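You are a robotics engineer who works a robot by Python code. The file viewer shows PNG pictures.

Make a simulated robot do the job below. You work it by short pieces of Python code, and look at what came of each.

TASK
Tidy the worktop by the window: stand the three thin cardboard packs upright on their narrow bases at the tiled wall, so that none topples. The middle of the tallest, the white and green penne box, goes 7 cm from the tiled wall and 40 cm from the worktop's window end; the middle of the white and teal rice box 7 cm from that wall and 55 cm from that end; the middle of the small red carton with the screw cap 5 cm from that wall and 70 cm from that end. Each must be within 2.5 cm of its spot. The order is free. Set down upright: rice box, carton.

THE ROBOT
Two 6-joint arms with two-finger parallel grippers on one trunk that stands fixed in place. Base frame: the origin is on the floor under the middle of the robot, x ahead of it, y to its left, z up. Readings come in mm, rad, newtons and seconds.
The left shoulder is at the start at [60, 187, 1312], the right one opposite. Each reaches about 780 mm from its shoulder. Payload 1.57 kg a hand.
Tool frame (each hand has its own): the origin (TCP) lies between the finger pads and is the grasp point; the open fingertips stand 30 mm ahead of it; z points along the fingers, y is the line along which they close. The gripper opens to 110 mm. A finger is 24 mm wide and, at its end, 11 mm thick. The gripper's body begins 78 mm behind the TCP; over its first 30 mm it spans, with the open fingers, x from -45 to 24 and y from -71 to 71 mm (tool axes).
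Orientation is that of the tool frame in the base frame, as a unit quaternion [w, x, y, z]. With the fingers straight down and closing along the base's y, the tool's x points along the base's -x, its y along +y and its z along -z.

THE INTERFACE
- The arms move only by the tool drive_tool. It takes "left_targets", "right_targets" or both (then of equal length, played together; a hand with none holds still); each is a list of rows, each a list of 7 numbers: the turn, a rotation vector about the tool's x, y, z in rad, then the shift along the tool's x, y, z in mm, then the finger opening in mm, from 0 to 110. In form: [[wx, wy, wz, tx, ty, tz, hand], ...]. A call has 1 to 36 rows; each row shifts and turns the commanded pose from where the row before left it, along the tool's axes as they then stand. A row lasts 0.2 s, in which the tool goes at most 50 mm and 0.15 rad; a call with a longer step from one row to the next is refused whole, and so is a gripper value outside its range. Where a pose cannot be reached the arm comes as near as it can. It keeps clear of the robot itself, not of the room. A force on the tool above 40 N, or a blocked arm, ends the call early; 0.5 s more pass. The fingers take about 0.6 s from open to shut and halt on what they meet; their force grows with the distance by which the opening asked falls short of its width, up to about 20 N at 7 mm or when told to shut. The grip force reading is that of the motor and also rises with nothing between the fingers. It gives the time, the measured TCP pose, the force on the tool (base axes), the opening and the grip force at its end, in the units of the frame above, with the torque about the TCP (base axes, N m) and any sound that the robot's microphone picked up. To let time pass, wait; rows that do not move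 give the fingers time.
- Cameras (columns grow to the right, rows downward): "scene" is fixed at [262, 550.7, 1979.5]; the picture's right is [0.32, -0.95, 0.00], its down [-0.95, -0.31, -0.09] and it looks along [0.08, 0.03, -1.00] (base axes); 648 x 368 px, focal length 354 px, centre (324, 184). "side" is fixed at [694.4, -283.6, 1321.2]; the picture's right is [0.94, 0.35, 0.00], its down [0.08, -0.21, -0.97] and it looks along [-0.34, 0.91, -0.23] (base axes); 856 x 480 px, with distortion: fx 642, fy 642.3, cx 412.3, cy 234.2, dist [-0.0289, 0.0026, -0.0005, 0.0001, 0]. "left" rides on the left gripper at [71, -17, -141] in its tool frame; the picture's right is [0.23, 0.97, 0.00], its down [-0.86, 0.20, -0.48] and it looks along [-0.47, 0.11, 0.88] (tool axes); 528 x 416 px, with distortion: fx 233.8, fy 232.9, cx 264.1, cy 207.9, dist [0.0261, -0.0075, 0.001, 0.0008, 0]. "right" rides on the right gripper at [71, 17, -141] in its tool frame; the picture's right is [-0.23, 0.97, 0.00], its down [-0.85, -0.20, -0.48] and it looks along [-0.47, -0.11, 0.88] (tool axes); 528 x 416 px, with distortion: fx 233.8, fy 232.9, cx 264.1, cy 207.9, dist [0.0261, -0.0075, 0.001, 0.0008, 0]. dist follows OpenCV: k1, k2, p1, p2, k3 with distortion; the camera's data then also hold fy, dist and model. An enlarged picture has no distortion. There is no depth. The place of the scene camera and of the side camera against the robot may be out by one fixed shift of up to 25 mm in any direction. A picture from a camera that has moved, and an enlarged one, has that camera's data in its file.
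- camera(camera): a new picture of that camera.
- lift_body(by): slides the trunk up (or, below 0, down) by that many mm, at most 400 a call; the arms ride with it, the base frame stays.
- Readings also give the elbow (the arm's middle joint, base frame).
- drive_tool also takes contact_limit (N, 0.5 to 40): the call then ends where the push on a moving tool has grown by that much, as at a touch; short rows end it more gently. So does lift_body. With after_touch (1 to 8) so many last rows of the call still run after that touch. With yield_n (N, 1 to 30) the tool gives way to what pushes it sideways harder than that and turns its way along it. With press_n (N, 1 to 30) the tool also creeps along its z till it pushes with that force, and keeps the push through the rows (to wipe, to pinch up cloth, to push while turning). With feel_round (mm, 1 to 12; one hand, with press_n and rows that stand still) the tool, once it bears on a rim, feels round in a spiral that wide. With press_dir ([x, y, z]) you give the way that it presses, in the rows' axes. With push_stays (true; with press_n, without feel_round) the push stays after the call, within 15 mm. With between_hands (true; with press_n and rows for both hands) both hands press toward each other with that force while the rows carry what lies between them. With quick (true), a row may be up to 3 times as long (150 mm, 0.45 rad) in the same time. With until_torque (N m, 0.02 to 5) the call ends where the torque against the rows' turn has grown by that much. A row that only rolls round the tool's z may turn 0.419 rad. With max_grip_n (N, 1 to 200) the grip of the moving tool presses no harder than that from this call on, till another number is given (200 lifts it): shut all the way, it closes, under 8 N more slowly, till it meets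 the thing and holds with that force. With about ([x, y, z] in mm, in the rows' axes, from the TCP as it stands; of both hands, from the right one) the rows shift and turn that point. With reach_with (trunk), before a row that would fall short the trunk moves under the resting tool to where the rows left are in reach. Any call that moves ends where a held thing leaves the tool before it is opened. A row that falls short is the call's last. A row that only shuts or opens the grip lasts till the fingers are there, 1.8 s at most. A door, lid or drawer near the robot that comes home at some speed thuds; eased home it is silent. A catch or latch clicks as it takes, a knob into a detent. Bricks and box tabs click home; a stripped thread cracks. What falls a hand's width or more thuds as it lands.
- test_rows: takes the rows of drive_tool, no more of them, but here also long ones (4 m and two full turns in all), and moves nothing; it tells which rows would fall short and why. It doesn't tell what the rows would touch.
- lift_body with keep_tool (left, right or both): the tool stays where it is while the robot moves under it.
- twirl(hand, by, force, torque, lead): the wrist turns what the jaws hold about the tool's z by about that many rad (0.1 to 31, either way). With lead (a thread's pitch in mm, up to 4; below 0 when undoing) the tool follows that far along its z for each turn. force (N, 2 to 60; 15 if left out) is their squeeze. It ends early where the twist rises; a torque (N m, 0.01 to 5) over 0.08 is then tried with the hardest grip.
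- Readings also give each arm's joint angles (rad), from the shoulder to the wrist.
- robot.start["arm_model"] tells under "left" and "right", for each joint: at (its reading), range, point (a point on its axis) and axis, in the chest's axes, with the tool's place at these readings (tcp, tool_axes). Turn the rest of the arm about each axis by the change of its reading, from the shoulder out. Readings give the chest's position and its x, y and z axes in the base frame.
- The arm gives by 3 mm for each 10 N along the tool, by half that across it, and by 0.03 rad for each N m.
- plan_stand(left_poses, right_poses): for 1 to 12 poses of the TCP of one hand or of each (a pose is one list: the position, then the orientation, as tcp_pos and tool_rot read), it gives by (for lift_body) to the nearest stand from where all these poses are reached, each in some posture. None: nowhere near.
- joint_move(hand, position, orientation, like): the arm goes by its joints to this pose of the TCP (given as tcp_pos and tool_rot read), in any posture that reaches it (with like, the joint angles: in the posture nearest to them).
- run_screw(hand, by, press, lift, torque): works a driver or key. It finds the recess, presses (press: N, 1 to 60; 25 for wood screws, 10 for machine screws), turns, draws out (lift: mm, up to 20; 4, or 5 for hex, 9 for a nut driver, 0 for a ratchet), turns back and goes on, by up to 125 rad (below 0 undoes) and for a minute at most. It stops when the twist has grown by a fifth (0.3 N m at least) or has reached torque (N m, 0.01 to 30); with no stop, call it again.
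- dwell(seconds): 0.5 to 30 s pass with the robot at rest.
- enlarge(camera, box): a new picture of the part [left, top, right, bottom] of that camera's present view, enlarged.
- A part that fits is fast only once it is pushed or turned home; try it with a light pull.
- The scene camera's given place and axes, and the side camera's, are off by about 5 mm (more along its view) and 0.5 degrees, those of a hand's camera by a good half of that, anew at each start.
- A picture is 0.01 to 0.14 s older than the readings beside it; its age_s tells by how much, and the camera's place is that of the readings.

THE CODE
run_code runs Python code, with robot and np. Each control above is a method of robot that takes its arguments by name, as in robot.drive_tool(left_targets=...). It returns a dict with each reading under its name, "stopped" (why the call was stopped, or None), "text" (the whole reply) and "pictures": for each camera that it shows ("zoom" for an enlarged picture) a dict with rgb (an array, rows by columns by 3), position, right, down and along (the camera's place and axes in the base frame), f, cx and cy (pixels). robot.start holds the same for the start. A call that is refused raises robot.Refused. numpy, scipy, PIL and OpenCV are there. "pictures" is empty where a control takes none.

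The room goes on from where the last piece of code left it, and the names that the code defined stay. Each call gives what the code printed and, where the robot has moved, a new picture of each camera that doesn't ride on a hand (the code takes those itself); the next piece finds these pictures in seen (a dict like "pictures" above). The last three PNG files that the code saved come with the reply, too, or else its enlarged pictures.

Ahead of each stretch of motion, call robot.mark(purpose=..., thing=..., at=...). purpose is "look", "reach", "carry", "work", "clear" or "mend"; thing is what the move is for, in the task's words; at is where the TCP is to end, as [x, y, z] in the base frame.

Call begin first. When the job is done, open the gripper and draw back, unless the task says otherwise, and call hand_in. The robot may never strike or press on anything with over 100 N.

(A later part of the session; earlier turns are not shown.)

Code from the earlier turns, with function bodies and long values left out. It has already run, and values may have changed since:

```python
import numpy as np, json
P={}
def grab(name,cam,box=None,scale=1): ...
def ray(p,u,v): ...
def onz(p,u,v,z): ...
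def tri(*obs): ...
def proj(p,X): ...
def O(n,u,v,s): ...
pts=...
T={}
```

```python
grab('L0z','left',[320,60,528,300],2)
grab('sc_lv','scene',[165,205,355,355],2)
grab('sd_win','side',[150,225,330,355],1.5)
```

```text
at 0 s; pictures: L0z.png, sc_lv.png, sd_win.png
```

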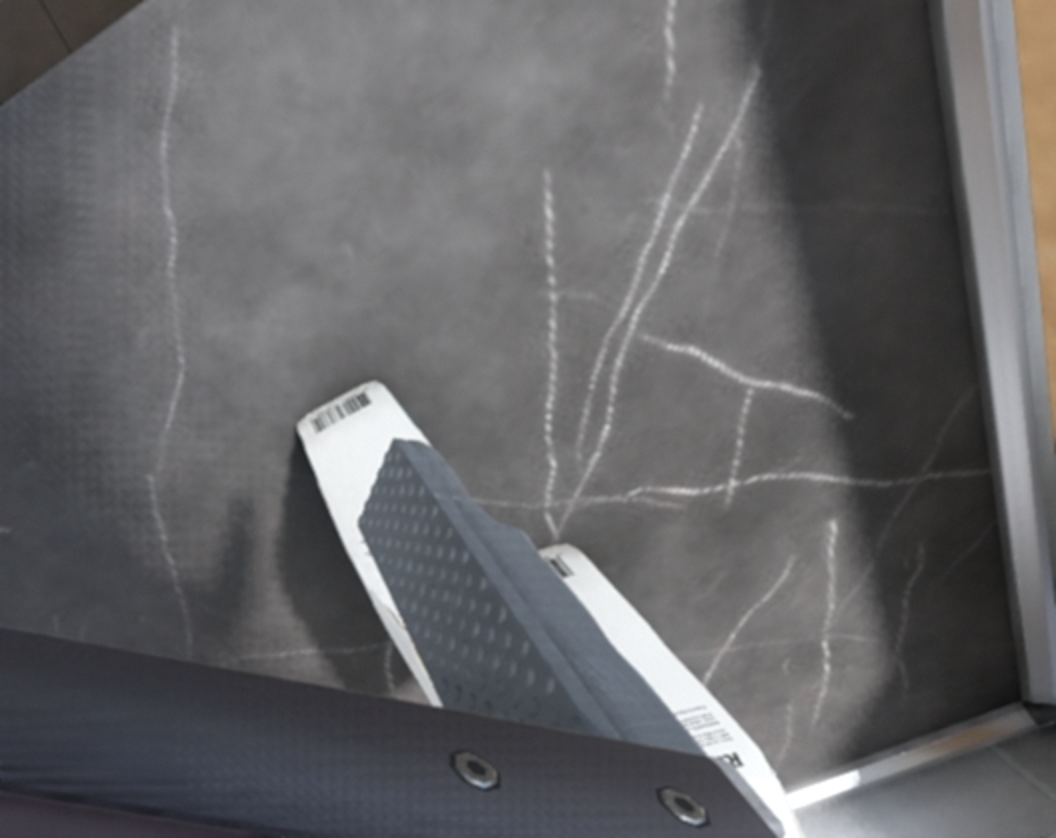

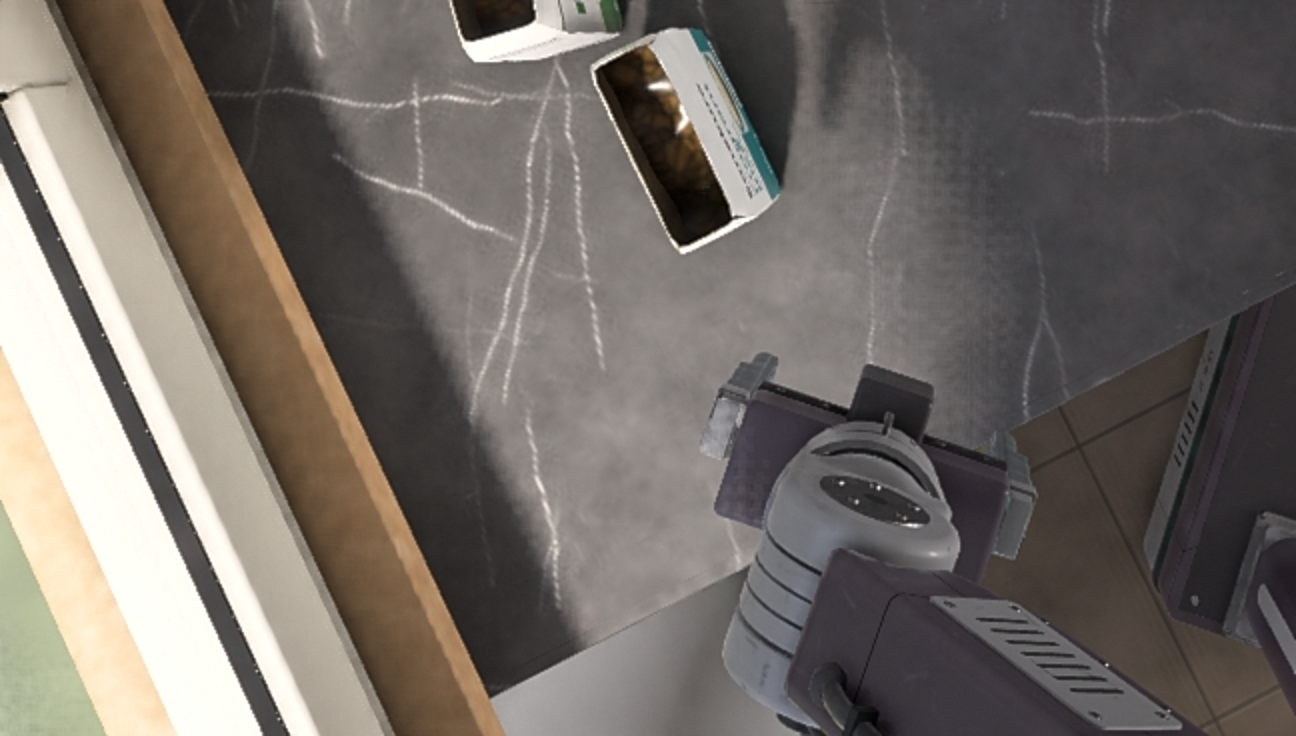

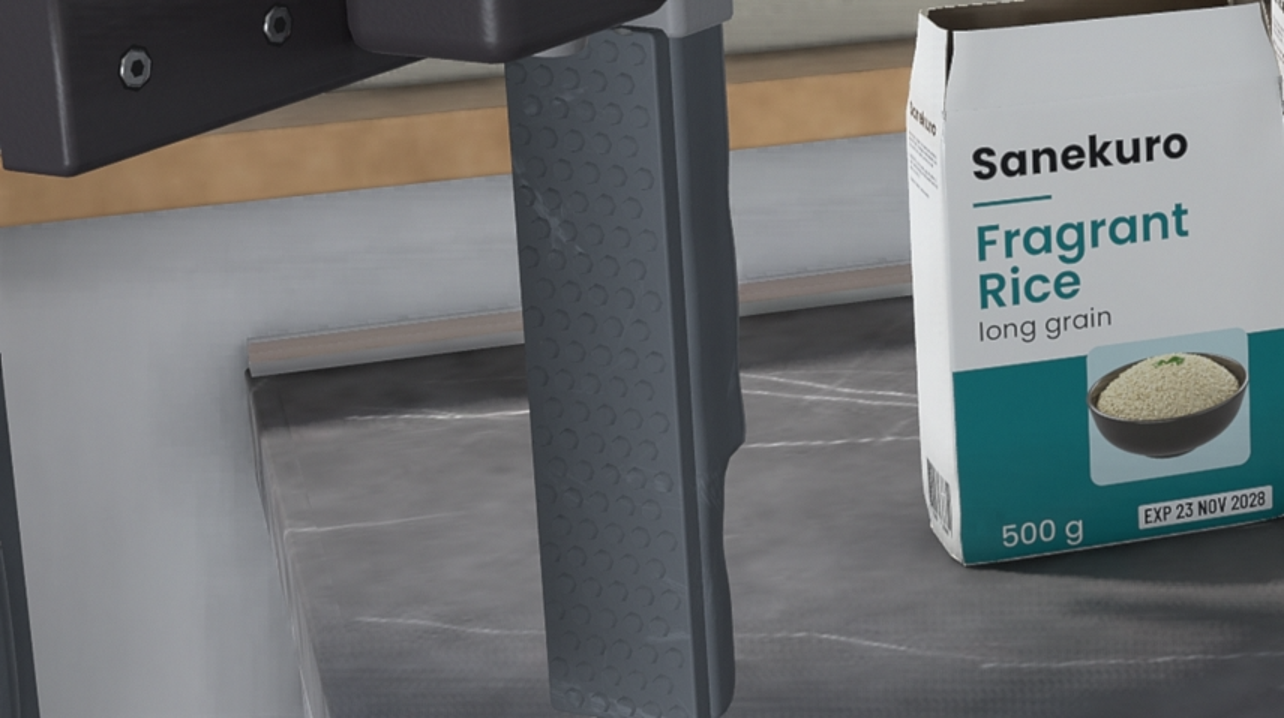

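```python
from scipy.optimize import least_squares
from scipy.spatial.transform import Rotation as Rot
def camof(n): return {'sc':'scene','sd':'side','S0':'scene','L0':'left','R0':'right'}[n[:2]]
SC={'scene':2,'side':1.5,'left':2,'right':2}
cams=['scene','side','left','right']
def corrected(p,c,x):
    i=cams.index(c);dp=x[4+6*i:7+6*i].copy();R=Rot.from_rotvec(x[7+6*i:10+6*i]).as_matrix()
    if i<2: dp+=x[:3]
    q=dict(p);q['position']=np.array(p['position'])+dp
    for k in('right','down','along'): q[k]=R@np.array(p[k])
    return q
feat=[]  # (name,obs,kind,known)
for k,ob in pts.items(): feat.append((k,list(ob),'plane' if ('bot' in k and 'sill' not in k) or k=='vein' else 'free',None))
for i,(a,b) in enumerate([((547,172),(603,370)),((750,384),(421,191)),((852,416),(335,157)),((735,484),(416,101)),((643,338),(515,239)),((699,104),(505,402)),((834,520),(321,56)),((152,478),(903,153)),((549,504),(567,97))]):
    feat.append((f'lv{i}',[('L0z',*a),('sc_lv',*b)],'plane',None))
for i,(a,b) in enumerate([((218,622),(585,254)),((343,612),(421,177)),((53,657),(806,322)),((166,487),(558,452)),((866,518),(226,96)),((378,148),(168,655))]):
    feat.append((f'rv{i}',[('R0z',*a),('sc_rf',*b)],'plane',None))
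feat.append(('tin',[('R0z',481,373),('sc_rf',384,480)],'free',None))
feat.append(('sv',[('sd_win',355,620),('L0z',175,28)],'plane',None))
feat.append(('trimcorner',[('sd_corner',443,398),('L0z',1023,702)],'plane',None))
feat.append(('f1',[('sd_fing',878,253)],'known',[392.7,102.3,1114.1]))
feat.append(('f2',[('sd_fing',1002,275)],'known',[415.7,102.3,1114.1]))
feat.append(('f3',[('sd_fing',478,624)],'known',[415.7,-7.7,1114.1]))
feat.append(('f4',[('sd_fing',272,630)],'known',[393.2,-18,1114.1]))
feat.append(('f5',[('sc_rf',731,473)],'known',[415.2,112.6,1114.1]))
feat.append(('f6',[('sc_rf',709,560)],'known',[393.2,112.6,1114.1]))
X0=[]
for n,ob,kind,kn in feat:
    X0.append(kn if kn else tri(*[O(*o,SC[camof(o[0])]) for o in ob])[0])
x0=np.r_[0,0,0,907,np.zeros(24),np.ravel(X0)]
def res(x,show=False):
    r=list(x[:3]/12)
    for i in range(4):
        r+=list(x[4+6*i:7+6*i]/(4 if i<2 else 2.2));r+=list(x[7+6*i:10+6*i]/np.radians(.4 if i<2 else .25))
    X=x[28:].reshape(-1,3)
    CC={}
    for (n,ob,kind,kn),Xi in zip(feat,X):
        es=[]
        for o in ob:
            c=camof(o[0]);p,u,v=O(*o,SC[c])
            if o[0] not in CC: CC[o[0]]=corrected(p,c,x)
            q=CC[o[0]]
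            e=(proj(q,Xi)-[u,v])*((Xi-q['position'])@q['along'])/q['f'];r+=list(e/0.8);es.append(e.round(1))
        if kind=='plane': r.append((Xi[2]-x[3])/0.4)
        if kind=='known': r+=list((Xi-kn)/1.2)
        if show: print(n,Xi.round(1),es)
    return np.array(r)
sol=least_squares(res,x0,loss='soft_l1',x_scale='jac');xs=sol.x
print(xs[:4].round(1));print(xs[4:28].reshape(4,6)[:,:3].round(1),np.degrees(xs[4:28].reshape(4,6)[:,3:]).round(2));res(xs,True)
F={f[0]:X for f,X in zip(feat,xs[28:].reshape(-1,3))}
```

```text
[ -7.4  11.4  -4.8 901.1]
[[-0.9 -2.3  1.4]
 [ 0.1  4.3 -2. ]
 [ 1.4 -0.7  1. ]
 [-0.  -0.5 -3.5]] [[-0.29  0.37  0.12]
 [-0.08 -0.04  0.21]
 [-0.   -0.12 -0.04]
 [-0.34  0.15 -0.12]]
pen_top_FL [ 193.9  764.8 1092.4] [array([0. , 0.2]), array([ 0.2, -0. ])]
pen_top_FR [ 279.9  823.8 1092.8] [array([0. , 0.1]), array([ 0.1, -0. ])]
pen_top_BL [ 173.3  795.9 1092. ] [array([0. , 0.3]), array([ 0.3, -0. ])]
pen_top_BR [ 256.9  855.9 1092.3] [array([-0. , -0.2]), array([-0.2,  0. ])]
pen_bot_FL [191.9 758.  901. ] [array([ 0. , -0.7]), array([-0.7, -0.2])]
pen_bot_FR [288.3 825.  901. ] [array([0.1, 1.7]), array([ 1.7, -0.3])]
rice_top_FL [ 130.8  640.  1072.4] [array([-0. , -0.2]), array([-0.2, -0. ])]
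rice_top_FR [ 202.1  710.1 1072.6] [array([0. , 0.1]), array([ 0.1, -0. ])]
rice_top_BL [ 106.8  660.3 1072.3] [array([-0.1, -1.1]), array([-1.1, -0. ])]
rice_top_BR [ 179.3  734.1 1072.2] [array([0.1, 0.5]), array([ 0.5, -0. ])]
rice_bot_FL [130.6 633.5 901.1] [array([-0.2, -0.9]), array([-0.9,  0.2])]
rice_bot_FR [208.4 711.1 901.2] [array([-0. ,  0.7]), array([0.7, 0.3])]
c_top_FL [ 448.4  579.  1021. ] [array([-0. , -0.2]), array([-0.2,  0. ])]
c_top_FR [ 499.6  630.4 1021.5] [array([ 0. , -0.1]), array([-0.1,  0. ])]
c_top_BL [ 418.3  609.2 1021.3] [array([0. , 0.2]), array([ 0.2, -0. ])]
c_bot_BL [419.4 609.3 901.2] [array([-0.2,  0.2]), array([0.2, 0.5])]
c_bot_FL [449.1 579.7 901.1] [array([-0. , -0.3]), array([-0.3,  0.1])]
c_cap [ 459.   619.4 1036.7] [array([-0. ,  0.1]), array([ 0.1, -0. ])]
sill_top [ 232.4 1101.4 1001. ] [array([-0. , -0.5]), array([-0.5,  0.1])]
sill_bot [ 232.2 1102.8  975.4] [array([-0. , -0.1]), array([-0.1,  0. ])]
vein [547.9 705.9 900.9] [array([ 0.3, -0.3]), array([-0.3, -1. ])]
lv0 [ -3.6 700.5 901.1] [array([ 0. , -0.3]), array([ 0. , -0.3])]
lv1 [ 62.1 841.2 901. ] [array([0.5, 0.4]), array([0.5, 0.2])]
lv2 [ 65.  898.7 901.1] [array([-0.1, -0.2]), array([-0.1, -0.2])]
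lv3 [112.2 863.7 901.1] [array([-0.5,  0.1]), array([-0.5,  0.2])]
lv4 [ 53.1 777.8 901.1] [array([-0.3, -0.1]), array([-0.3, -0.1])]
lv5 [-41.2 750.2 901. ] [array([0. , 0.6]), array([-0. ,  0.7])]
lv6 [119.6 927.8 901. ] [array([0.2, 0.6]), array([0.2, 0.4])]
lv7 [177.4 569.7 901.1] [array([-0., -0.]), array([-0., -0.])]
lv8 [144.5 776.  901.1] [array([ 0.2, -0.1]), array([ 0.3, -0.1])]
rv0 [506.3  65.2 901.1] [array([-0.5,  0. ]), array([-0.4, -0.2])]
rv1 [513.6 118.5 901. ] [array([ 1. , -0.3]), array([1.4, 0. ])]
rv2 [507.3  -6.3 901. ] [array([0.1, 0.5]), array([-0.1,  0.4])]
rv3 [444.8  55.8 901.1] [array([-0.2, -0.1]), array([-0.2, -0.2])]
rv4 [499.9 239.8 901.3] [array([-87.1,  -0.1]), array([-58. ,  -0.2])]
rv5 [347.3 150.1 901. ] [array([ 1.2, -0.2]), array([2., 0.])]
tin [ 403.4  147.6 1003.5] [array([0. , 0.1]), array([-0. ,  0.1])]
sv [-18.7 531.5 901. ] [array([ 0.3, -0.5]), array([-0.3, -0.2])]
trimcorner [ 203.1 1115.6  901.2] [array([0.3, 0.4]), array([ 0.1, -0.3])]
f1 [ 392.6  102.4 1114.4] [array([0. , 0.1])]
f2 [ 415.9  102.5 1114.3] [array([-0.1,  0.1])]
f3 [ 415.5   -7.9 1114.1] [array([ 0.1, -0. ])]
f4 [ 392.9  -18.3 1114.2] [array([0.2, 0. ])]
f5 [ 415.4  113.1 1113.9] [array([0.2, 0.1])]
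f6 [ 393.1  112.6 1114.1] [array([ 0., -0.])]
at 0 s; pictures: none, as the robot has not moved
```

```python
keep=[i for i,f in enumerate(feat) if f[0]!='rv4']
x0=np.r_[xs[:28],xs[28:].reshape(-1,3)[keep].ravel()];feat=[feat[i] for i in keep]
sol=least_squares(res,x0,loss='soft_l1',x_scale='jac');xs=sol.x
print(xs[:4].round(1));print(xs[4:28].reshape(4,6)[:,:3].round(1),np.degrees(xs[4:28].reshape(4,6)[:,3:]).round(2))
F={f[0]:X for f,X in zip(feat,xs[28:].reshape(-1,3))}
for k in F: print(k,F[k].round(1))
def C(n,u,v,s=None):
    c=camof(n);p,u,v=O(n,u,v,s or SC[c]);return corrected(p,c,xs),u,v
grab('sc_wall','scene',[140,20,420,180],2)
grab('sd_wall','side',[420,140,856,480],1.5)
```

```text
[ -7.3  10.6  -3.8 899.9]
[[-1.5 -2.3  1.6]
 [ 0.7  4.1 -2.1]
 [ 1.2 -0.1  0.8]
 [-0.8 -1.3 -0. ]] [[-0.2   0.34  0.13]
 [-0.13 -0.09  0.2 ]
 [ 0.   -0.09 -0.02]
 [-0.1   0.17 -0.13]]
pen_top_FL [ 193.8  765.9 1091.7]
pen_top_FR [ 279.9  825.1 1092.1]
pen_top_BL [ 173.1  797.1 1091.2]
pen_top_BR [ 256.9  857.3 1091.6]
pen_bot_FL [191.8 759.4 899.8]
pen_bot_FR [288.4 826.6 899.8]
rice_top_FL [ 130.6  640.8 1071.8]
rice_top_FR [ 202.   711.1 1071.9]
rice_top_BL [ 106.5  661.1 1071.6]
rice_top_BR [ 179.1  735.2 1071.5]
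rice_bot_FL [130.4 634.6 899.9]
rice_bot_FR [208.3 712.3 899.9]
c_top_FL [ 448.8  579.7 1020.4]
c_top_FR [ 500.1  631.3 1021. ]
c_top_BL [ 418.7  610.1 1020.7]
c_bot_BL [419.8 610.4 900. ]
c_bot_FL [449.6 580.8 899.9]
c_cap [ 459.5  620.2 1036.1]
sill_top [ 232.3 1103.9  999.8]
sill_bot [ 232.1 1105.4  974.1]
vein [548.7 707.3 899.7]
lv0 [ -4.1 701.7 899.9]
lv1 [ 61.7 842.7 899.8]
lv2 [ 64.6 900.5 899.9]
lv3 [112.  865.3 899.9]
lv4 [ 52.7 779.1 899.9]
lv5 [-41.9 751.5 899.8]
lv6 [119.4 929.6 899.8]
lv7 [177.4 570.6 899.9]
lv8 [144.3 777.4 899.9]
rv0 [507.2  65.6 899.9]
rv1 [514.4 119.4 899.8]
rv2 [508.1  -6.2 899.8]
rv3 [445.2  56.2 899.9]
rv5 [346.8 151.7 899.8]
tin [ 403.3  148.7 1005. ]
sv [-19.2 532.1 899.8]
trimcorner [ 203.  1117.9  899.9]
f1 [ 392.6  102.4 1114.3]
f2 [ 415.9  102.5 1114.2]
f3 [ 415.5   -8.  1114. ]
f4 [ 392.8  -18.5 1114.1]
f5 [ 415.5  113.3 1113.9]
f6 [ 393.2  112.8 1114. ]
at 0 s; pictures: sc_wall.png, sd_wall.png
```

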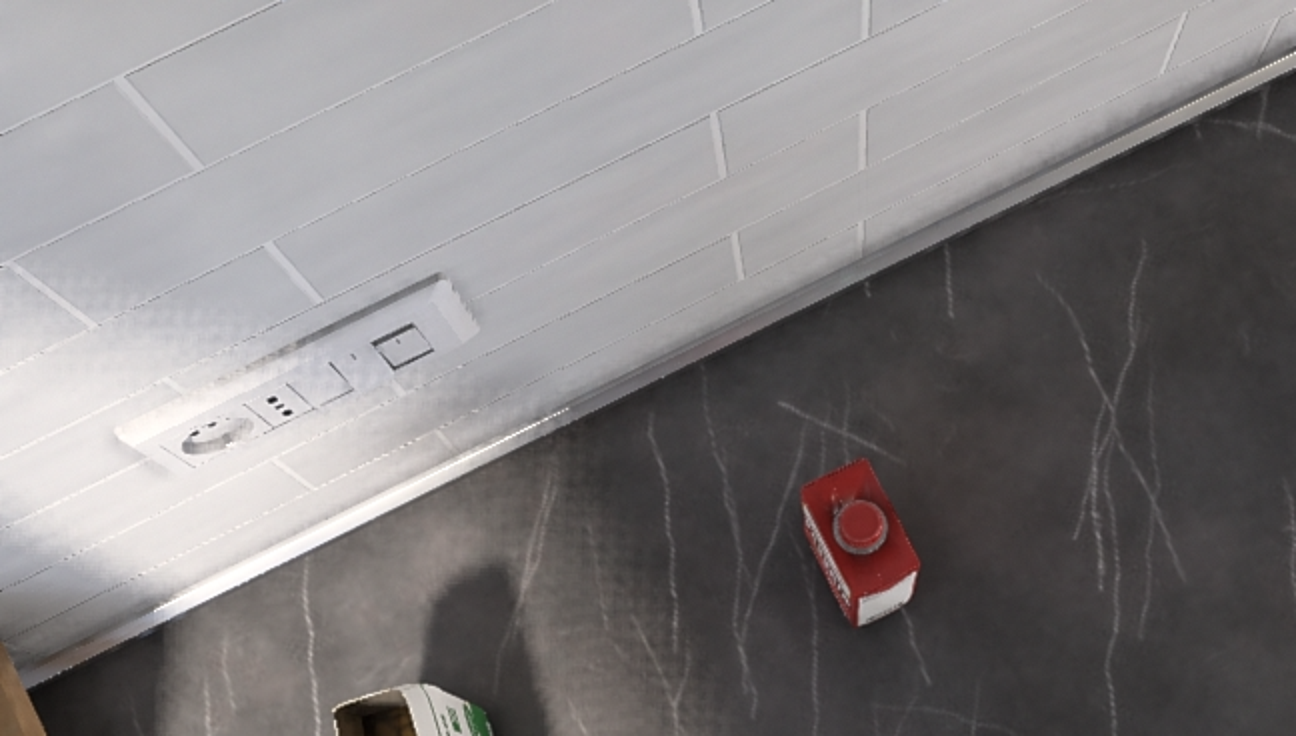

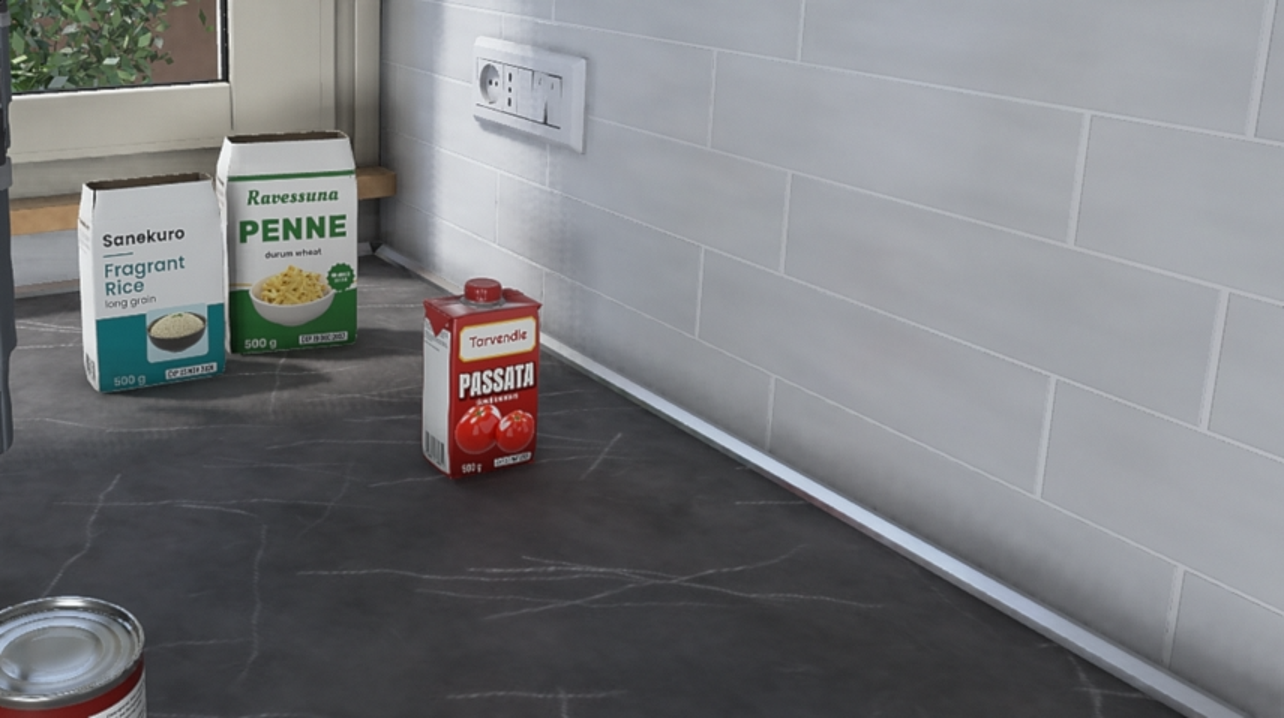

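```python
W=[]
for a,b in [((740,279),(697,335)),((734,233),(702,247)),((861,222),(774,377)),((862,168),(782,271)),((864,110),(790,172)),((722,178),(709,146)),((714,113),(715,50)),((1163,73),(1038,496)),((1185,13),(1053,376)),((1279,17),(1180,567)),((314,489),(497,243)),((276,460),(499,170))]:
    X,e=tri(C('sc_wall',*a),C('sd_wall',*b));print(X,e);W.append(X)
W.append(F['sill_top']);W=np.array(W)
c=W[:,:2].mean(0);_,_,Vt=np.linalg.svd(W[:,:2]-c);ua=Vt[0]*np.sign(Vt[0][0]);un=np.array([ua[1],-ua[0]])
print('along',ua,np.degrees(np.arctan2(ua[1],ua[0])),'out',un,((W[:,:2]-c)@un).round(1))
tc=F['trimcorner'][:2]
def wl(X): return np.array([(X[:2]-tc)@ua,(X[:2]-c)@un,X[2]]).round(1)
print('trim corner',wl(F['trimcorner']),'sill',wl(F['sill_top']))
for o in [('sc_wall',30,690),('sc_wall',700,360),('sc_wall',1290,68),('sd_wall',1180,700),('sd_wall',760,473),('sd_win',252,376),('sd_win',520,343),('sd_win',910,296),('L0z',928,2),('L0z',985,420),('sc_rf',570,451),('sc_rf',1073,192),('sc_lv',1060,407),('sc_lv',495,697)]:
    print(o,wl(onz(*C(*o),900)))
# wall/wall corner line
for uv in [(463,240),(463,355),(463,100)]:
    o,d=ray(*C('sd_corner',*uv));t=((c-o[:2])@un)/(d[:2]@un);print('corner',wl(o+t*d))
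for uv in [(586,57),(584,152),(478,37),(476,120),(900,527)]:
    o,d=ray(*C('sd_wall',*uv));t=((c-o[:2])@un)/(d[:2]@un);print('socket/trim',wl(o+t*d))
```

```text
[597.6 746.9 972.8] [0.4, 0.4]
[ 597.7  745.7 1044. ] [0.3, 0.3]
[658.6 686.4 968.5] [0.1, 0.1]
[ 658.2  686.3 1047.7] [0.1, 0.1]
[ 658.3  685.8 1119.3] [0.0, 0.0]
[ 597.   746.5 1121.8] [0.7, 0.7]
[ 597.5  745.1 1194.3] [0.1, 0.1]
[811.9 533.6 972. ] [0.2, 0.2]
[ 811.4  534.3 1044.7] [0.0, 0.0]
[872.1 474.1 969.8] [0.7, 0.7]
[385.  956.6 972.1] [0.8, 0.8]
[ 385.   954.8 1045. ] [1.1, 1.1]
along [ 0.71214396 -0.70203346] -44.59037723837782 out [-0.70203346 -0.71214396] [-0.9 -0.2 -0.7 -0.3 -0.  -0.2  0.4  0.5  0.4  0.6 -1.   0.3  1.3]
trim corner [  0.   11.9 899.9] sill [ 30.6   1.3 999.8]
('sc_wall', 30, 690) [  2.6  10.3 900. ]
('sc_wall', 700, 360) [500.   10.5 900. ]
('sc_wall', 1290, 68) [953.3   9.8 900. ]
('sd_wall', 1180, 700) [940.4   3.8 900. ]
('sd_wall', 760, 473) [635.4  12.8 900. ]
('sd_win', 252, 376) [ -2.  595.8 900. ]
('sd_win', 520, 343) [ -1.4 500.9 900. ]
('sd_win', 910, 296) [  0.9 352.9 900. ]
('L0z', 928, 2) [ -2.8 433.9 900. ]
('L0z', 985, 420) [ -1.5 226.1 900. ]
('sc_rf', 570, 451) [921.6 599.7 900. ]
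('sc_rf', 1073, 192) [1100.8  600.3  900. ]
('sc_lv', 1060, 407) [382.2 599.2 900. ]
('sc_lv', 495, 697) [  3.  597.4 900. ]
corner [ -9.2   0.  956. ]
corner [ -8.5   0.  912.9]
corner [ -10.2   -0.  1007.8]
socket/trim [ 380.1   -0.  1169.9]
socket/trim [ 383.3   -0.  1088.5]
socket/trim [ 200.    -0.  1168.1]
socket/trim [ 200.2   -0.  1086.8]
socket/trim [750.4   0.  908.6]
at 0 s; pictures: none, as the robot has not moved
```

```python
org=tc-10.5*ua-((tc-c)@un)*un
def B(a,n,z): return np.r_[org+a*ua+n*un,z]
def WL(X): return np.array([(X[:2]-org)@ua,(X[:2]-org)@un,X[2]])
HW=np.degrees(np.arctan2(-un[1],-un[0]))
pen=np.mean([F['pen_top_'+k] for k in('FL','FR','BL','BR')],0);rice=np.mean([F['rice_top_'+k] for k in('FL','FR','BL','BR')],0);cart=(F['c_top_FR']+F['c_top_BL'])/2
print(org,HW,[WL(x).round(1) for x in(pen,rice,cart,F['tin'])])
def RT(head,pitch):
    h,p=np.radians([head,pitch]);z=np.array([np.cos(h)*np.cos(p),np.sin(h)*np.cos(p),-np.sin(p)]);y=np.array([-np.sin(h),np.cos(h),0]);return np.c_[np.cross(y,z),y,z]
def hv(h): return np.array([np.cos(np.radians(h)),np.sin(np.radians(h)),0])
def quat(R): q=Rot.from_matrix(R).as_quat();return [q[3],*q[:3]]
def Rq(q): return Rot.from_quat([*q[1:],q[0]]).as_matrix()
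AM=robot.start['arm_model']['left'];CA=np.array(robot.start['chest axes']).T
def fk(q,cz,full=False):
    R=np.eye(3);t=np.zeros(3);ps=[]
    for i in range(7):
        pt=np.array(AM['point'][i]);ps.append(R@pt+t)
        if i==2: continue
        Ri=Rot.from_rotvec(np.array(AM['axis'][i])*(q[i]-AM['at'][i])).as_matrix()
        t=t+R@(pt-Ri@pt);R=R@Ri
    ch=np.array([-.3,2.5,cz])
    p=CA@(R@np.array(AM['tcp'])+t)+ch;Rt=CA@R@np.array(AM['tool_axes']).T
    return (p,Rt,[CA@x+ch for x in ps]) if full else (p,Rt)
IDX=[0,1,3,4,5,6];RG=np.array(AM['range'])[IDX]
def ik(p,R,cz,q0):
    def full(x): q=np.zeros(7);q[IDX]=x;return q
    def r(x):
        a,b=fk(full(x),cz);return np.r_[a-p,200*Rot.from_matrix(b@R.T).as_rotvec()]
    s=least_squares(r,np.clip(np.array(q0)[IDX],RG[:,0]+1e-3,RG[:,1]-1e-3),bounds=(RG[:,0],RG[:,1]));return full(s.x),np.linalg.norm(s.fun)
def G(ctr,head,pitch,d,z): return np.r_[ctr[:2],z]-d*hv(head),RT(head,pitch)
poses={'c_pick':G(cart,45.2,22,8,980),'c_put':G(B(700,53,0),HW,22,8,980),
'r_pre':G(rice,45,30,100,1045),'r_pick':G(rice,45,30,20,1000),'r_put':G(B(550,73,0),HW,30,20,1000),
'p_pre':G(pen,35,25,105,1040),'p_pick':G(pen,35,25,20,1008),'p_put':G(B(400,77,0),HW,25,20,1008)}
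for cz in(1232,1202,1172):
    print(cz)
    for k,(p,R) in poses.items():
        q,e=ik(p,R,cz,[1,1,0,1.3,0,-.4,0]);print(' ',k,p.round(),q.round(2),round(e,1))
print(robot.plan_stand(left_poses=[[*map(float,p),*map(float,quat(R))] for p,R in poses.values()])['text'])
grab('sd_hand','side',[40,60,290,270],1.5);grab('sc_hand','scene',[515,185,648,275],2)
```

```text
[ 203.90249744 1133.68367334] 45.40962276162219 [array([ 242. ,  214.1, 1091.7]), array([ 278.4,  352.7, 1071.7]), array([ 542.1,  186. , 1020.8]), array([ 833.5,  561.4, 1005. ])]
1232
  c_pick [454. 615. 980.] [ 0.85  1.16  0.    1.77 -0.07 -0.96  0.02] 4.2
  c_put [660. 599. 980.] [ 0.52  1.6   0.    0.59  0.87 -0.34 -0.73] 0.0
  r_pre [  84.  616. 1045.] [ 1.98  0.78  0.    2.16 -1.31 -0.96  0.23] 4.9
  r_pick [ 140.  673. 1000.] [ 1.77  0.99  0.    1.94 -1.1  -0.94  0.22] 0.0
  r_put [ 530.  681. 1000.] [ 0.82  1.25  0.    1.17 -0.06 -0.33  0.05] 0.0
  p_pre [ 140.  751. 1040.] [ 1.78  1.1   0.    1.41 -1.53 -0.96  0.71] 6.1
  p_pick [ 210.  800. 1008.] [ 1.63  1.34  0.    1.02 -1.52 -0.89  0.89] 0.0
  p_put [ 421.  784. 1008.] [ 1.13  1.33  0.    1.03 -0.76 -0.45  0.56] 0.0
1202
  c_pick [454. 615. 980.] [ 0.85  1.08  0.    1.84 -0.07 -0.96  0.02] 0.0
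  c_put [660. 599. 980.] [ 0.52  1.48  0.    0.74  0.82 -0.36 -0.68] 0.0
  r_pre [  84.  616. 1045.] [ 1.98  0.69  0.    2.18 -1.36 -0.96  0.31] 1.9
  r_pick [ 140.  673. 1000.] [ 1.77  0.9   0.    1.98 -1.14 -0.91  0.28] 0.0
  r_put [ 530.  681. 1000.] [ 0.82  1.17  0.    1.22 -0.07 -0.3   0.05] 0.0
  p_pre [ 140.  751. 1040.] [ 1.78  1.02  0.    1.44 -1.56 -0.96  0.76] 5.9
  p_pick [ 210.  800. 1008.] [ 1.63  1.25  0.    1.08 -1.54 -0.88  0.92] 0.0
  p_put [ 421.  784. 1008.] [ 1.13  1.25  0.    1.09 -0.8  -0.43  0.61] 0.0
1172
  c_pick [454. 615. 980.] [ 0.85  0.98  0.    1.89 -0.07 -0.91  0.02] 0.0
  c_put [660. 599. 980.] [ 0.52  1.38  0.    0.83  0.83 -0.35 -0.69] 0.0
  r_pre [  84.  616. 1045.] [ 1.99  0.59  0.    2.19 -1.43 -0.96  0.41] 0.0
  r_pick [ 140.  673. 1000.] [ 1.77  0.8   0.    2.   -1.19 -0.89  0.36] 0.0
  r_put [ 530.  681. 1000.] [ 0.82  1.09  0.    1.25 -0.08 -0.25  0.07] 0.0
  p_pre [ 140.  751. 1040.] [ 1.78  0.95  0.    1.46 -1.59 -0.96  0.83] 6.0
  p_pick [ 210.  800. 1008.] [ 1.63  1.17  0.    1.12 -1.58 -0.88  0.97] 0.0
  p_put [ 421.  784. 1008.] [ 1.13  1.17  0.    1.13 -0.87 -0.41  0.68] 0.0
by: -200.0
at 0 s; pictures: scene, side, sd_hand.png, sc_hand.png
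```

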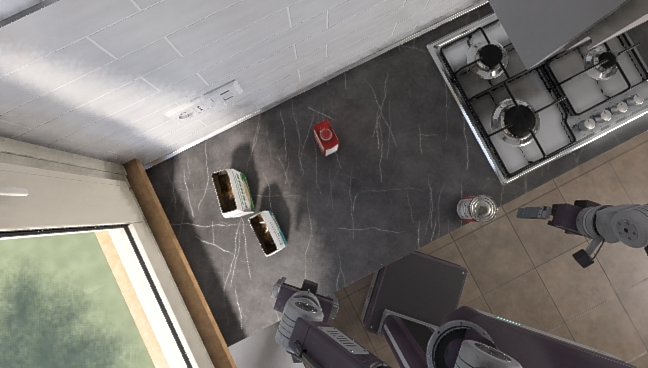

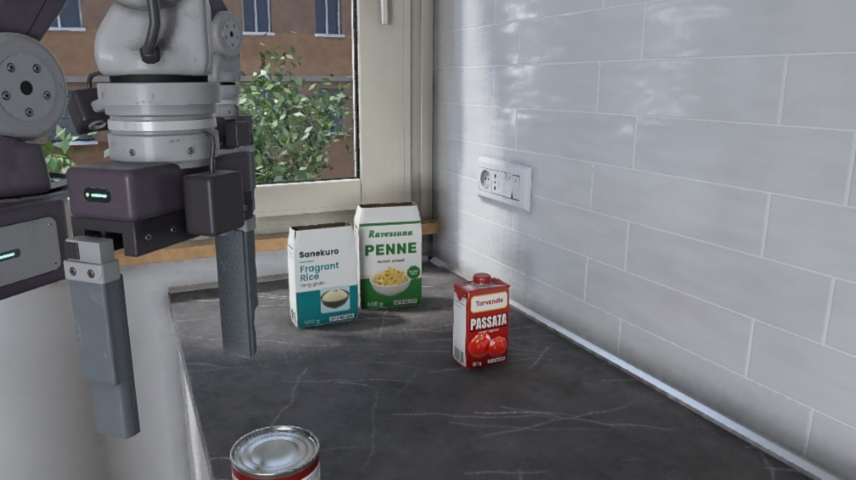

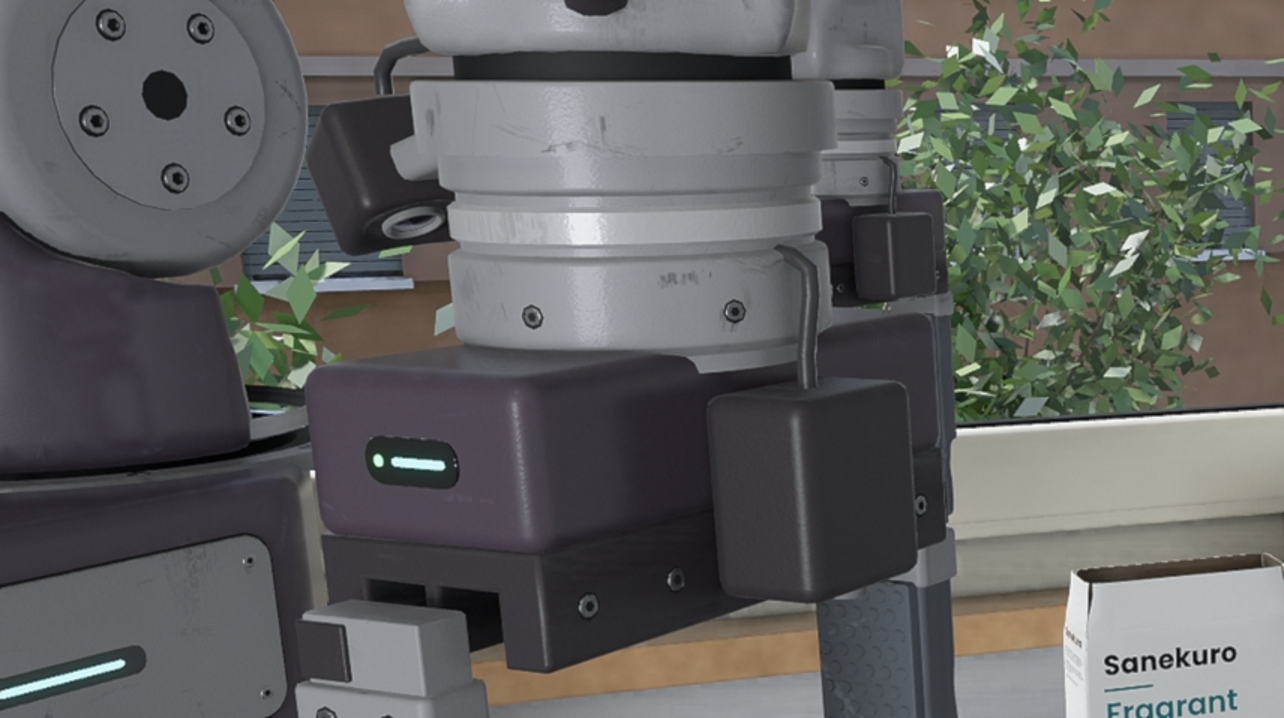

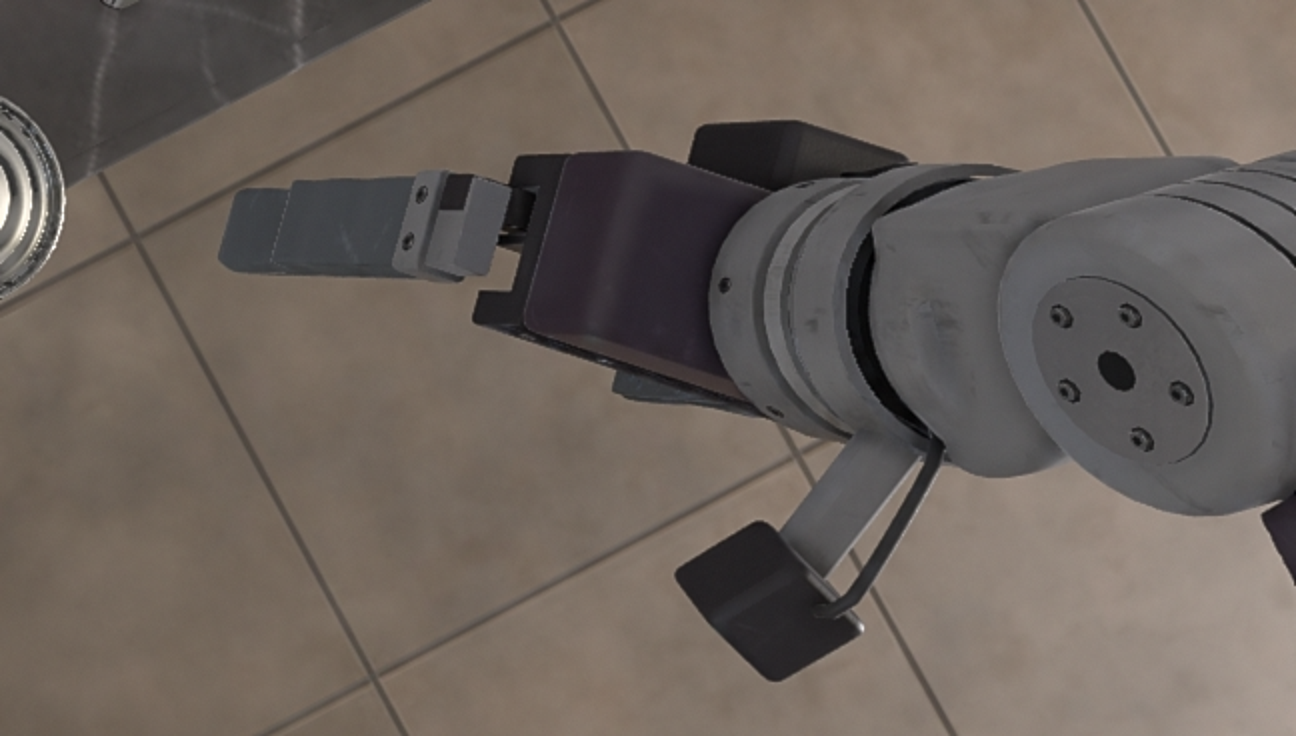

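```python
for cz in(1152,1112,1072):
    print('chest',cz)
    for nm,src,h,dst,d,z,pre,pl in[('cart',cart,45.2,B(700,53,0),8,980,(85,25),(22,25,28)),('rice',rice,45,B(550,73,0),20,1000,(100,45),(27,30,33)),('pen',pen,35,B(400,77,0),20,1008,(105,40),(25,28,31))]:
        for pit in pl:
            out=[]
            for p,R in(G(src,h,pit,pre[0],z+pre[1]),G(src,h,pit,d,z),G(dst,HW,pit,d,z+20),G(dst,HW,pit,d,z)):
                q,e=ik(p,R,cz,[1,1,0,1.3,0,-.4,0]);out.append(f'{q[3]:.2f} {q[4]:.2f} {q[5]:.2f} e{e:.0f}')
            print('  ',nm,pit,' | '.join(out))
print(robot.test_rows(left_targets=[[0,-.14,0,0,0,-20,110],[0,0,0,0,0,-40,110]]))
```

```text
chest 1152
   cart 22 2.26 -0.08 -0.96 e10 | 1.91 -0.07 -0.87 e0 | 0.91 0.91 -0.33 e0 | 0.88 0.86 -0.34 e0
   cart 25 2.27 -0.08 -0.96 e0 | 1.90 -0.08 -0.78 e0 | 0.87 1.17 -0.27 e0 | 0.84 1.10 -0.28 e0
   cart 28 2.25 -0.08 -0.86 e0 | 1.88 -0.08 -0.68 e0 | 0.81 1.57 -0.24 e0 | 0.79 1.47 -0.24 e0
   rice 27 2.21 -1.43 -0.96 e7 | 2.02 -1.19 -0.94 e0 | 1.31 -0.08 -0.28 e0 | 1.30 -0.07 -0.32 e0
   rice 30 2.19 -1.47 -0.95 e0 | 2.01 -1.23 -0.87 e0 | 1.27 -0.11 -0.18 e0 | 1.27 -0.09 -0.22 e0
   rice 33 2.18 -1.52 -0.89 e0 | 2.00 -1.28 -0.80 e0 | 1.22 -0.25 -0.08 e0 | 1.22 -0.17 -0.12 e0
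   pen 25 1.47 -1.63 -0.96 e6 | 1.14 -1.60 -0.88 e0 | 1.16 -1.00 -0.37 e0 | 1.15 -0.93 -0.39 e0
   pen 28 1.43 -1.71 -0.96 e1 | 1.12 -1.68 -0.85 e0 | 1.12 -1.24 -0.31 e0 | 1.11 -1.14 -0.33 e0
   pen 31 1.41 -1.78 -0.93 e0 | 1.10 -1.77 -0.83 e0 | 1.07 -1.57 -0.28 e0 | 1.06 -1.44 -0.28 e0
chest 1112
   cart 22 2.31 -0.09 -0.94 e0 | 1.94 -0.08 -0.78 e0 | 0.95 1.06 -0.29 e0 | 0.93 0.97 -0.31 e0
   cart 25 2.29 -0.09 -0.83 e0 | 1.92 -0.08 -0.69 e0 | 0.89 1.40 -0.25 e0 | 0.89 1.27 -0.26 e0
   cart 28 2.26 -0.10 -0.73 e0 | 1.90 -0.09 -0.59 e0 | 0.83 1.84 -0.25 e0 | 0.82 1.69 -0.24 e0
   rice 27 2.20 -1.52 -0.96 e5 | 2.04 -1.27 -0.90 e0 | 1.32 -0.11 -0.19 e0 | 1.32 -0.09 -0.24 e0
   rice 30 2.17 -1.57 -0.94 e0 | 2.02 -1.33 -0.84 e0 | 1.27 -0.22 -0.09 e0 | 1.27 -0.15 -0.14 e0
   rice 33 2.15 -1.64 -0.89 e0 | 2.00 -1.39 -0.78 e0 | 1.21 -2.21 -0.02 e0 | 1.22 -0.54 -0.04 e0
   pen 25 1.47 -1.69 -0.96 e8 | 1.15 -1.66 -0.89 e0 | 1.16 -1.20 -0.33 e0 | 1.17 -1.09 -0.35 e0
   pen 28 1.43 -1.77 -0.96 e3 | 1.13 -1.75 -0.86 e0 | 1.11 -1.51 -0.29 e0 | 1.12 -1.36 -0.30 e0
   pen 31 1.38 -1.85 -0.96 e0 | 1.10 -1.84 -0.85 e0 | 1.05 -1.87 -0.29 e0 | 1.06 -1.71 -0.28 e0
chest 1072
   cart 22 2.31 -0.10 -0.80 e0 | 1.96 -0.09 -0.68 e0 | 0.95 1.31 -0.27 e0 | 0.95 1.17 -0.28 e0
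   cart 25 2.28 -0.11 -0.69 e0 | 1.93 -0.10 -0.58 e0 | 0.89 1.72 -0.25 e0 | 0.89 1.55 -0.25 e0
   cart 28 2.25 -0.12 -0.58 e0 | 1.90 -0.11 -0.48 e0 | 0.81 2.14 -0.28 e0 | 0.82 1.99 -0.26 e0
   rice 27 2.16 -1.61 -0.96 e5 | 2.03 -1.37 -0.87 e0 | 1.29 -0.22 -0.10 e0 | 1.31 -0.15 -0.15 e0
   rice 30 2.13 -1.68 -0.95 e0 | 2.00 -1.44 -0.81 e0 | 1.23 1.09 0.02 e0 | 1.25 -0.45 -0.05 e0
   rice 33 2.10 -1.75 -0.91 e0 | 1.98 -1.52 -0.76 e0 | 1.17 0.16 0.12 e0 | 1.19 0.29 0.07 e0
   pen 25 1.46 -1.74 -0.96 e10 | 1.14 -1.73 -0.90 e0 | 1.14 -1.49 -0.31 e0 | 1.15 -1.33 -0.31 e0
   pen 28 1.41 -1.83 -0.96 e7 | 1.11 -1.83 -0.88 e0 | 1.07 -1.83 -0.30 e0 | 1.10 -1.67 -0.30 e0
   pen 31 1.37 -1.91 -0.96 e5 | 1.07 -1.92 -0.88 e0 | 1.00 -2.16 -0.34 e0 | 1.03 -2.02 -0.31 e0
{'stopped': None, 'text': 'every row is in reach', 'every row is in reach': '', 'pictures': {}}
at 0 s; pictures: scene, side
```

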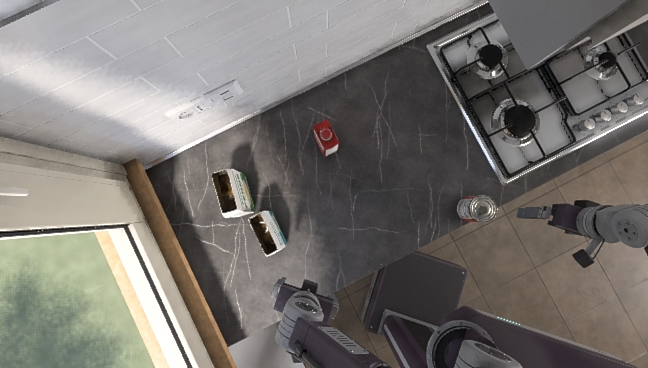

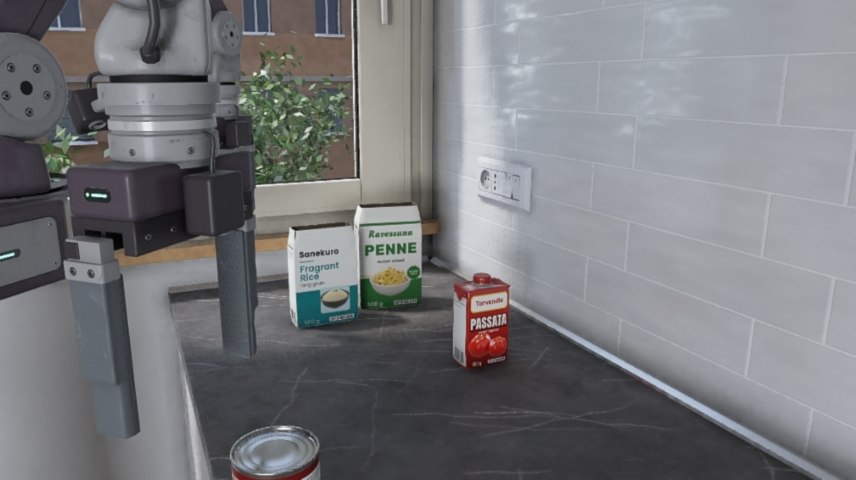

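```python
from scipy.interpolate import PchipInterpolator, CubicSpline
def boxpts(x,y,z,st=8):
    g=[np.linspace(a,b,max(2,int(abs(b-a)/st)+1)) for a,b in(x,y,z)];return np.stack(np.meshgrid(*g),-1).reshape(-1,3)
BODY=np.vstack([boxpts((-24,24),(-71,71),(-120,-78)),boxpts((-45,-24),(-22,22),(-115,-78),5),boxpts((-36,36),(-36,36),(-285,-120),12),boxpts((50,98),(-40,5),(-170,-130))])
def fing(op): return np.vstack([boxpts((-12,12),(s*op/2,s*(op/2+16)),(-78,30),6) for s in(-1,1)])
OBJ={'cart':[cart[:2].copy(),45.2,37,23,137],'rice':[rice[:2].copy(),45,56,24,172],'pen':[pen[:2].copy(),35,60,28,192],'tin':[F['tin'][:2],0,38,38,108]}
def dbox(Pt,o):
    ctr,h,hw,hd,H=o;d=Pt[:,:2]-ctr;u=d@hv(h)[:2];v=d@hv(h+90)[:2]
    e=np.c_[abs(u)-hw,abs(v)-hd,Pt[:,2]-900-H];return (np.linalg.norm(np.maximum(e,0),axis=1)+np.minimum(e.max(1),0)).min()
def clear(p,R,op):
    Pb=BODY@R.T+p;Pf=fing(op)@R.T+p;A=np.vstack([Pb,Pf])
    r={k:(round(dbox(Pf,o)),round(dbox(Pb,o))) for k,o in OBJ.items()}
    r={k:v for k,v in r.items() if min(v)<70}
    r['top']=round(A[:,2].min()-900);r['wall']=round(((A[:,:2]-org)@un).min());r['win']=round(((A[:,:2]-org)@ua).min()-42);return r
def rows_of(p0,R0,path):
    rows=[]
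    for p,R,op in path:
        rows.append([*map(float,Rot.from_matrix(R0.T@R).as_rotvec()),*map(float,R0.T@(p-p0)),float(op)]);p0,R0=p,R
    return rows
def show(p0,R0,path,q,cz):
    for (p,R,op),r in zip(path,rows_of(p0,R0,path)):
        q,e=ik(p,R,cz,q);print(WL(p).round(),f'{np.linalg.norm(r[:3]):.3f} {np.linalg.norm(r[3:6]):.0f} op{op:.0f}',q[IDX].round(2),f'e{e:.0f}',clear(p,R,op))
    return q
def ss(t): t=np.clip(t,0,1);return t*t*(3-2*t)
def ease(N,a=.22):
    t=(np.arange(N)+.5)/N;v=np.minimum(1,np.minimum(t,1-t)/a);return np.cumsum(v)/v.sum()
p0=np.array(robot.start['left_tcp_pos']);R0=Rq(robot.start['left_tool_rot'])
cz=1162
def first_path(q0,cz):
    qpre,_=ik(*G(cart,45.2,34,75,1022),cz,[1,1,0,1.3,0,-.4,0]);qg,_=ik(*G(cart,45.2,28,8,982),cz,qpre)
    sp=PchipInterpolator([0,.84,1],np.array([q0,qpre,qg]));path=[]
    for s in ease(24):
        q=sp(s);w=1-(1-min(1,s/.84))**2
        for i in(0,6): q[i]=q0[i]+(qpre[i]-q0[i])*w+(qg[i]-qpre[i])*ss((s-.84)/.16)
        path.append((*fk(q,cz),110-25*ss(s/.7)))
    return path
q0,e=ik(p0,R0,cz,robot.start['left_joint angles']);print(q0.round(2),e)
show(p0,R0,first_path(q0,cz),q0,cz)
```

```text
[ 1.55  0.25  0.    1.64 -0.    1.25 -1.54] 3.259460502590704e-13
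[ 320.  515. 1137.] 0.013 4 op110 [ 1.54  0.25  1.65 -0.    1.23 -1.53] e0 {'rice': (60, 149), 'top': 207, 'wall': 448, 'win': 207}
[ 323.  507. 1131.] 0.040 11 op110 [ 1.51  0.25  1.67 -0.01  1.18 -1.47] e0 {'rice': (51, 143), 'top': 198, 'wall': 442, 'win': 214}
[ 328.  492. 1120.] 0.064 18 op110 [ 1.47  0.26  1.72 -0.02  1.1  -1.38] e0 {'rice': (36, 133), 'top': 185, 'wall': 432, 'win': 221}
[ 336.  473. 1107.] 0.088 25 op109 [ 1.42  0.26  1.77 -0.03  0.98 -1.25] e0 {'rice': (18, 122), 'top': 168, 'wall': 419, 'win': 228}
[ 348.  449. 1093.] 0.109 31 op108 [ 1.35  0.26  1.84 -0.04  0.83 -1.1 ] e0 {'rice': (3, 111), 'top': 149, 'wall': 398, 'win': 237}
[ 364.  422. 1080.] 0.124 34 op106 [ 1.28  0.27  1.91 -0.05  0.67 -0.94] e0 {'rice': (-4, 99), 'top': 132, 'wall': 374, 'win': 252}
[ 382.  396. 1071.] 0.120 33 op104 [ 1.22  0.28  1.96 -0.06  0.52 -0.79] e0 {'rice': (9, 89), 'top': 120, 'wall': 352, 'win': 270}
[ 402.  373. 1064.] 0.116 31 op101 [ 1.16  0.3   2.01 -0.07  0.37 -0.65] e0 {'rice': (29, 86), 'top': 113, 'wall': 333, 'win': 289}
[ 422.  352. 1060.] 0.112 29 op98 [ 1.1   0.31  2.05 -0.08  0.24 -0.52] e0 {'rice': (50, 89), 'top': 109, 'wall': 315, 'win': 310}
[ 442.  334. 1057.] 0.106 27 op95 [ 1.05  0.33  2.08 -0.08  0.11 -0.41] e0 {'top': 109, 'wall': 298, 'win': 332}
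[ 461.  317. 1055.] 0.099 25 op92 [ 1.01  0.36  2.11 -0.09 -0.01 -0.3 ] e0 {'top': 110, 'wall': 284, 'win': 353}
[ 479.  303. 1054.] 0.092 23 op90 [ 0.97  0.38  2.12 -0.09 -0.12 -0.22] e0 {'cart': (54, 141), 'top': 112, 'wall': 271, 'win': 372}
[ 496.  292. 1053.] 0.082 20 op88 [ 0.94  0.41  2.14 -0.09 -0.22 -0.14] e0 {'cart': (40, 134), 'top': 115, 'wall': 260, 'win': 387}
[ 510.  282. 1051.] 0.072 17 op86 [ 0.91  0.44  2.15 -0.1  -0.31 -0.08] e0 {'cart': (29, 128), 'top': 116, 'wall': 250, 'win': 400}
[ 522.  274. 1048.] 0.060 15 op85 [ 0.89  0.47  2.15 -0.1  -0.39 -0.03] e0 {'cart': (20, 123), 'top': 116, 'wall': 243, 'win': 411}
[ 531.  268. 1043.] 0.048 12 op85 [ 0.87  0.51  2.16 -0.1  -0.46  0.01] e0 {'cart': (16, 117), 'top': 113, 'wall': 236, 'win': 419}
[ 538.  264. 1036.] 0.034 10 op85 [ 0.86  0.55  2.16 -0.1  -0.53  0.03] e0 {'cart': (18, 110), 'top': 108, 'wall': 232, 'win': 425}
[ 541.  261. 1026.] 0.020 10 op85 [ 0.86  0.59  2.16 -0.1  -0.58  0.04] e0 {'cart': (20, 104), 'top': 99, 'wall': 230, 'win': 428}
[ 542.  255. 1015.] 0.014 13 op85 [ 0.85  0.64  2.14 -0.1  -0.63  0.04] e0 {'cart': (19, 93), 'top': 88, 'wall': 223, 'win': 429}
[ 543.  236. 1005.] 0.031 22 op85 [ 0.85  0.72  2.06 -0.09 -0.66  0.04] e0 {'cart': (18, 72), 'top': 79, 'wall': 203, 'win': 429}
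[543. 216. 996.] 0.030 21 op85 [ 0.85  0.79  1.98 -0.09 -0.68  0.04] e0 {'cart': (18, 52), 'top': 71, 'wall': 184, 'win': 429}
[543. 203. 989.] 0.020 15 op85 [ 0.85  0.85  1.92 -0.08 -0.69  0.03] e0 {'cart': (19, 37), 'top': 64, 'wall': 171, 'win': 429}
[542. 196. 984.] 0.010 9 op85 [ 0.85  0.88  1.88 -0.08 -0.7   0.03] e0 {'cart': (19, 29), 'top': 59, 'wall': 164, 'win': 429}
[542. 194. 982.] 0.003 3 op85 [ 0.85  0.89  1.87 -0.08 -0.7   0.03] e0 {'cart': (20, 27), 'top': 57, 'wall': 162, 'win': 429}
at 0 s; pictures: none, as the robot has not moved
```

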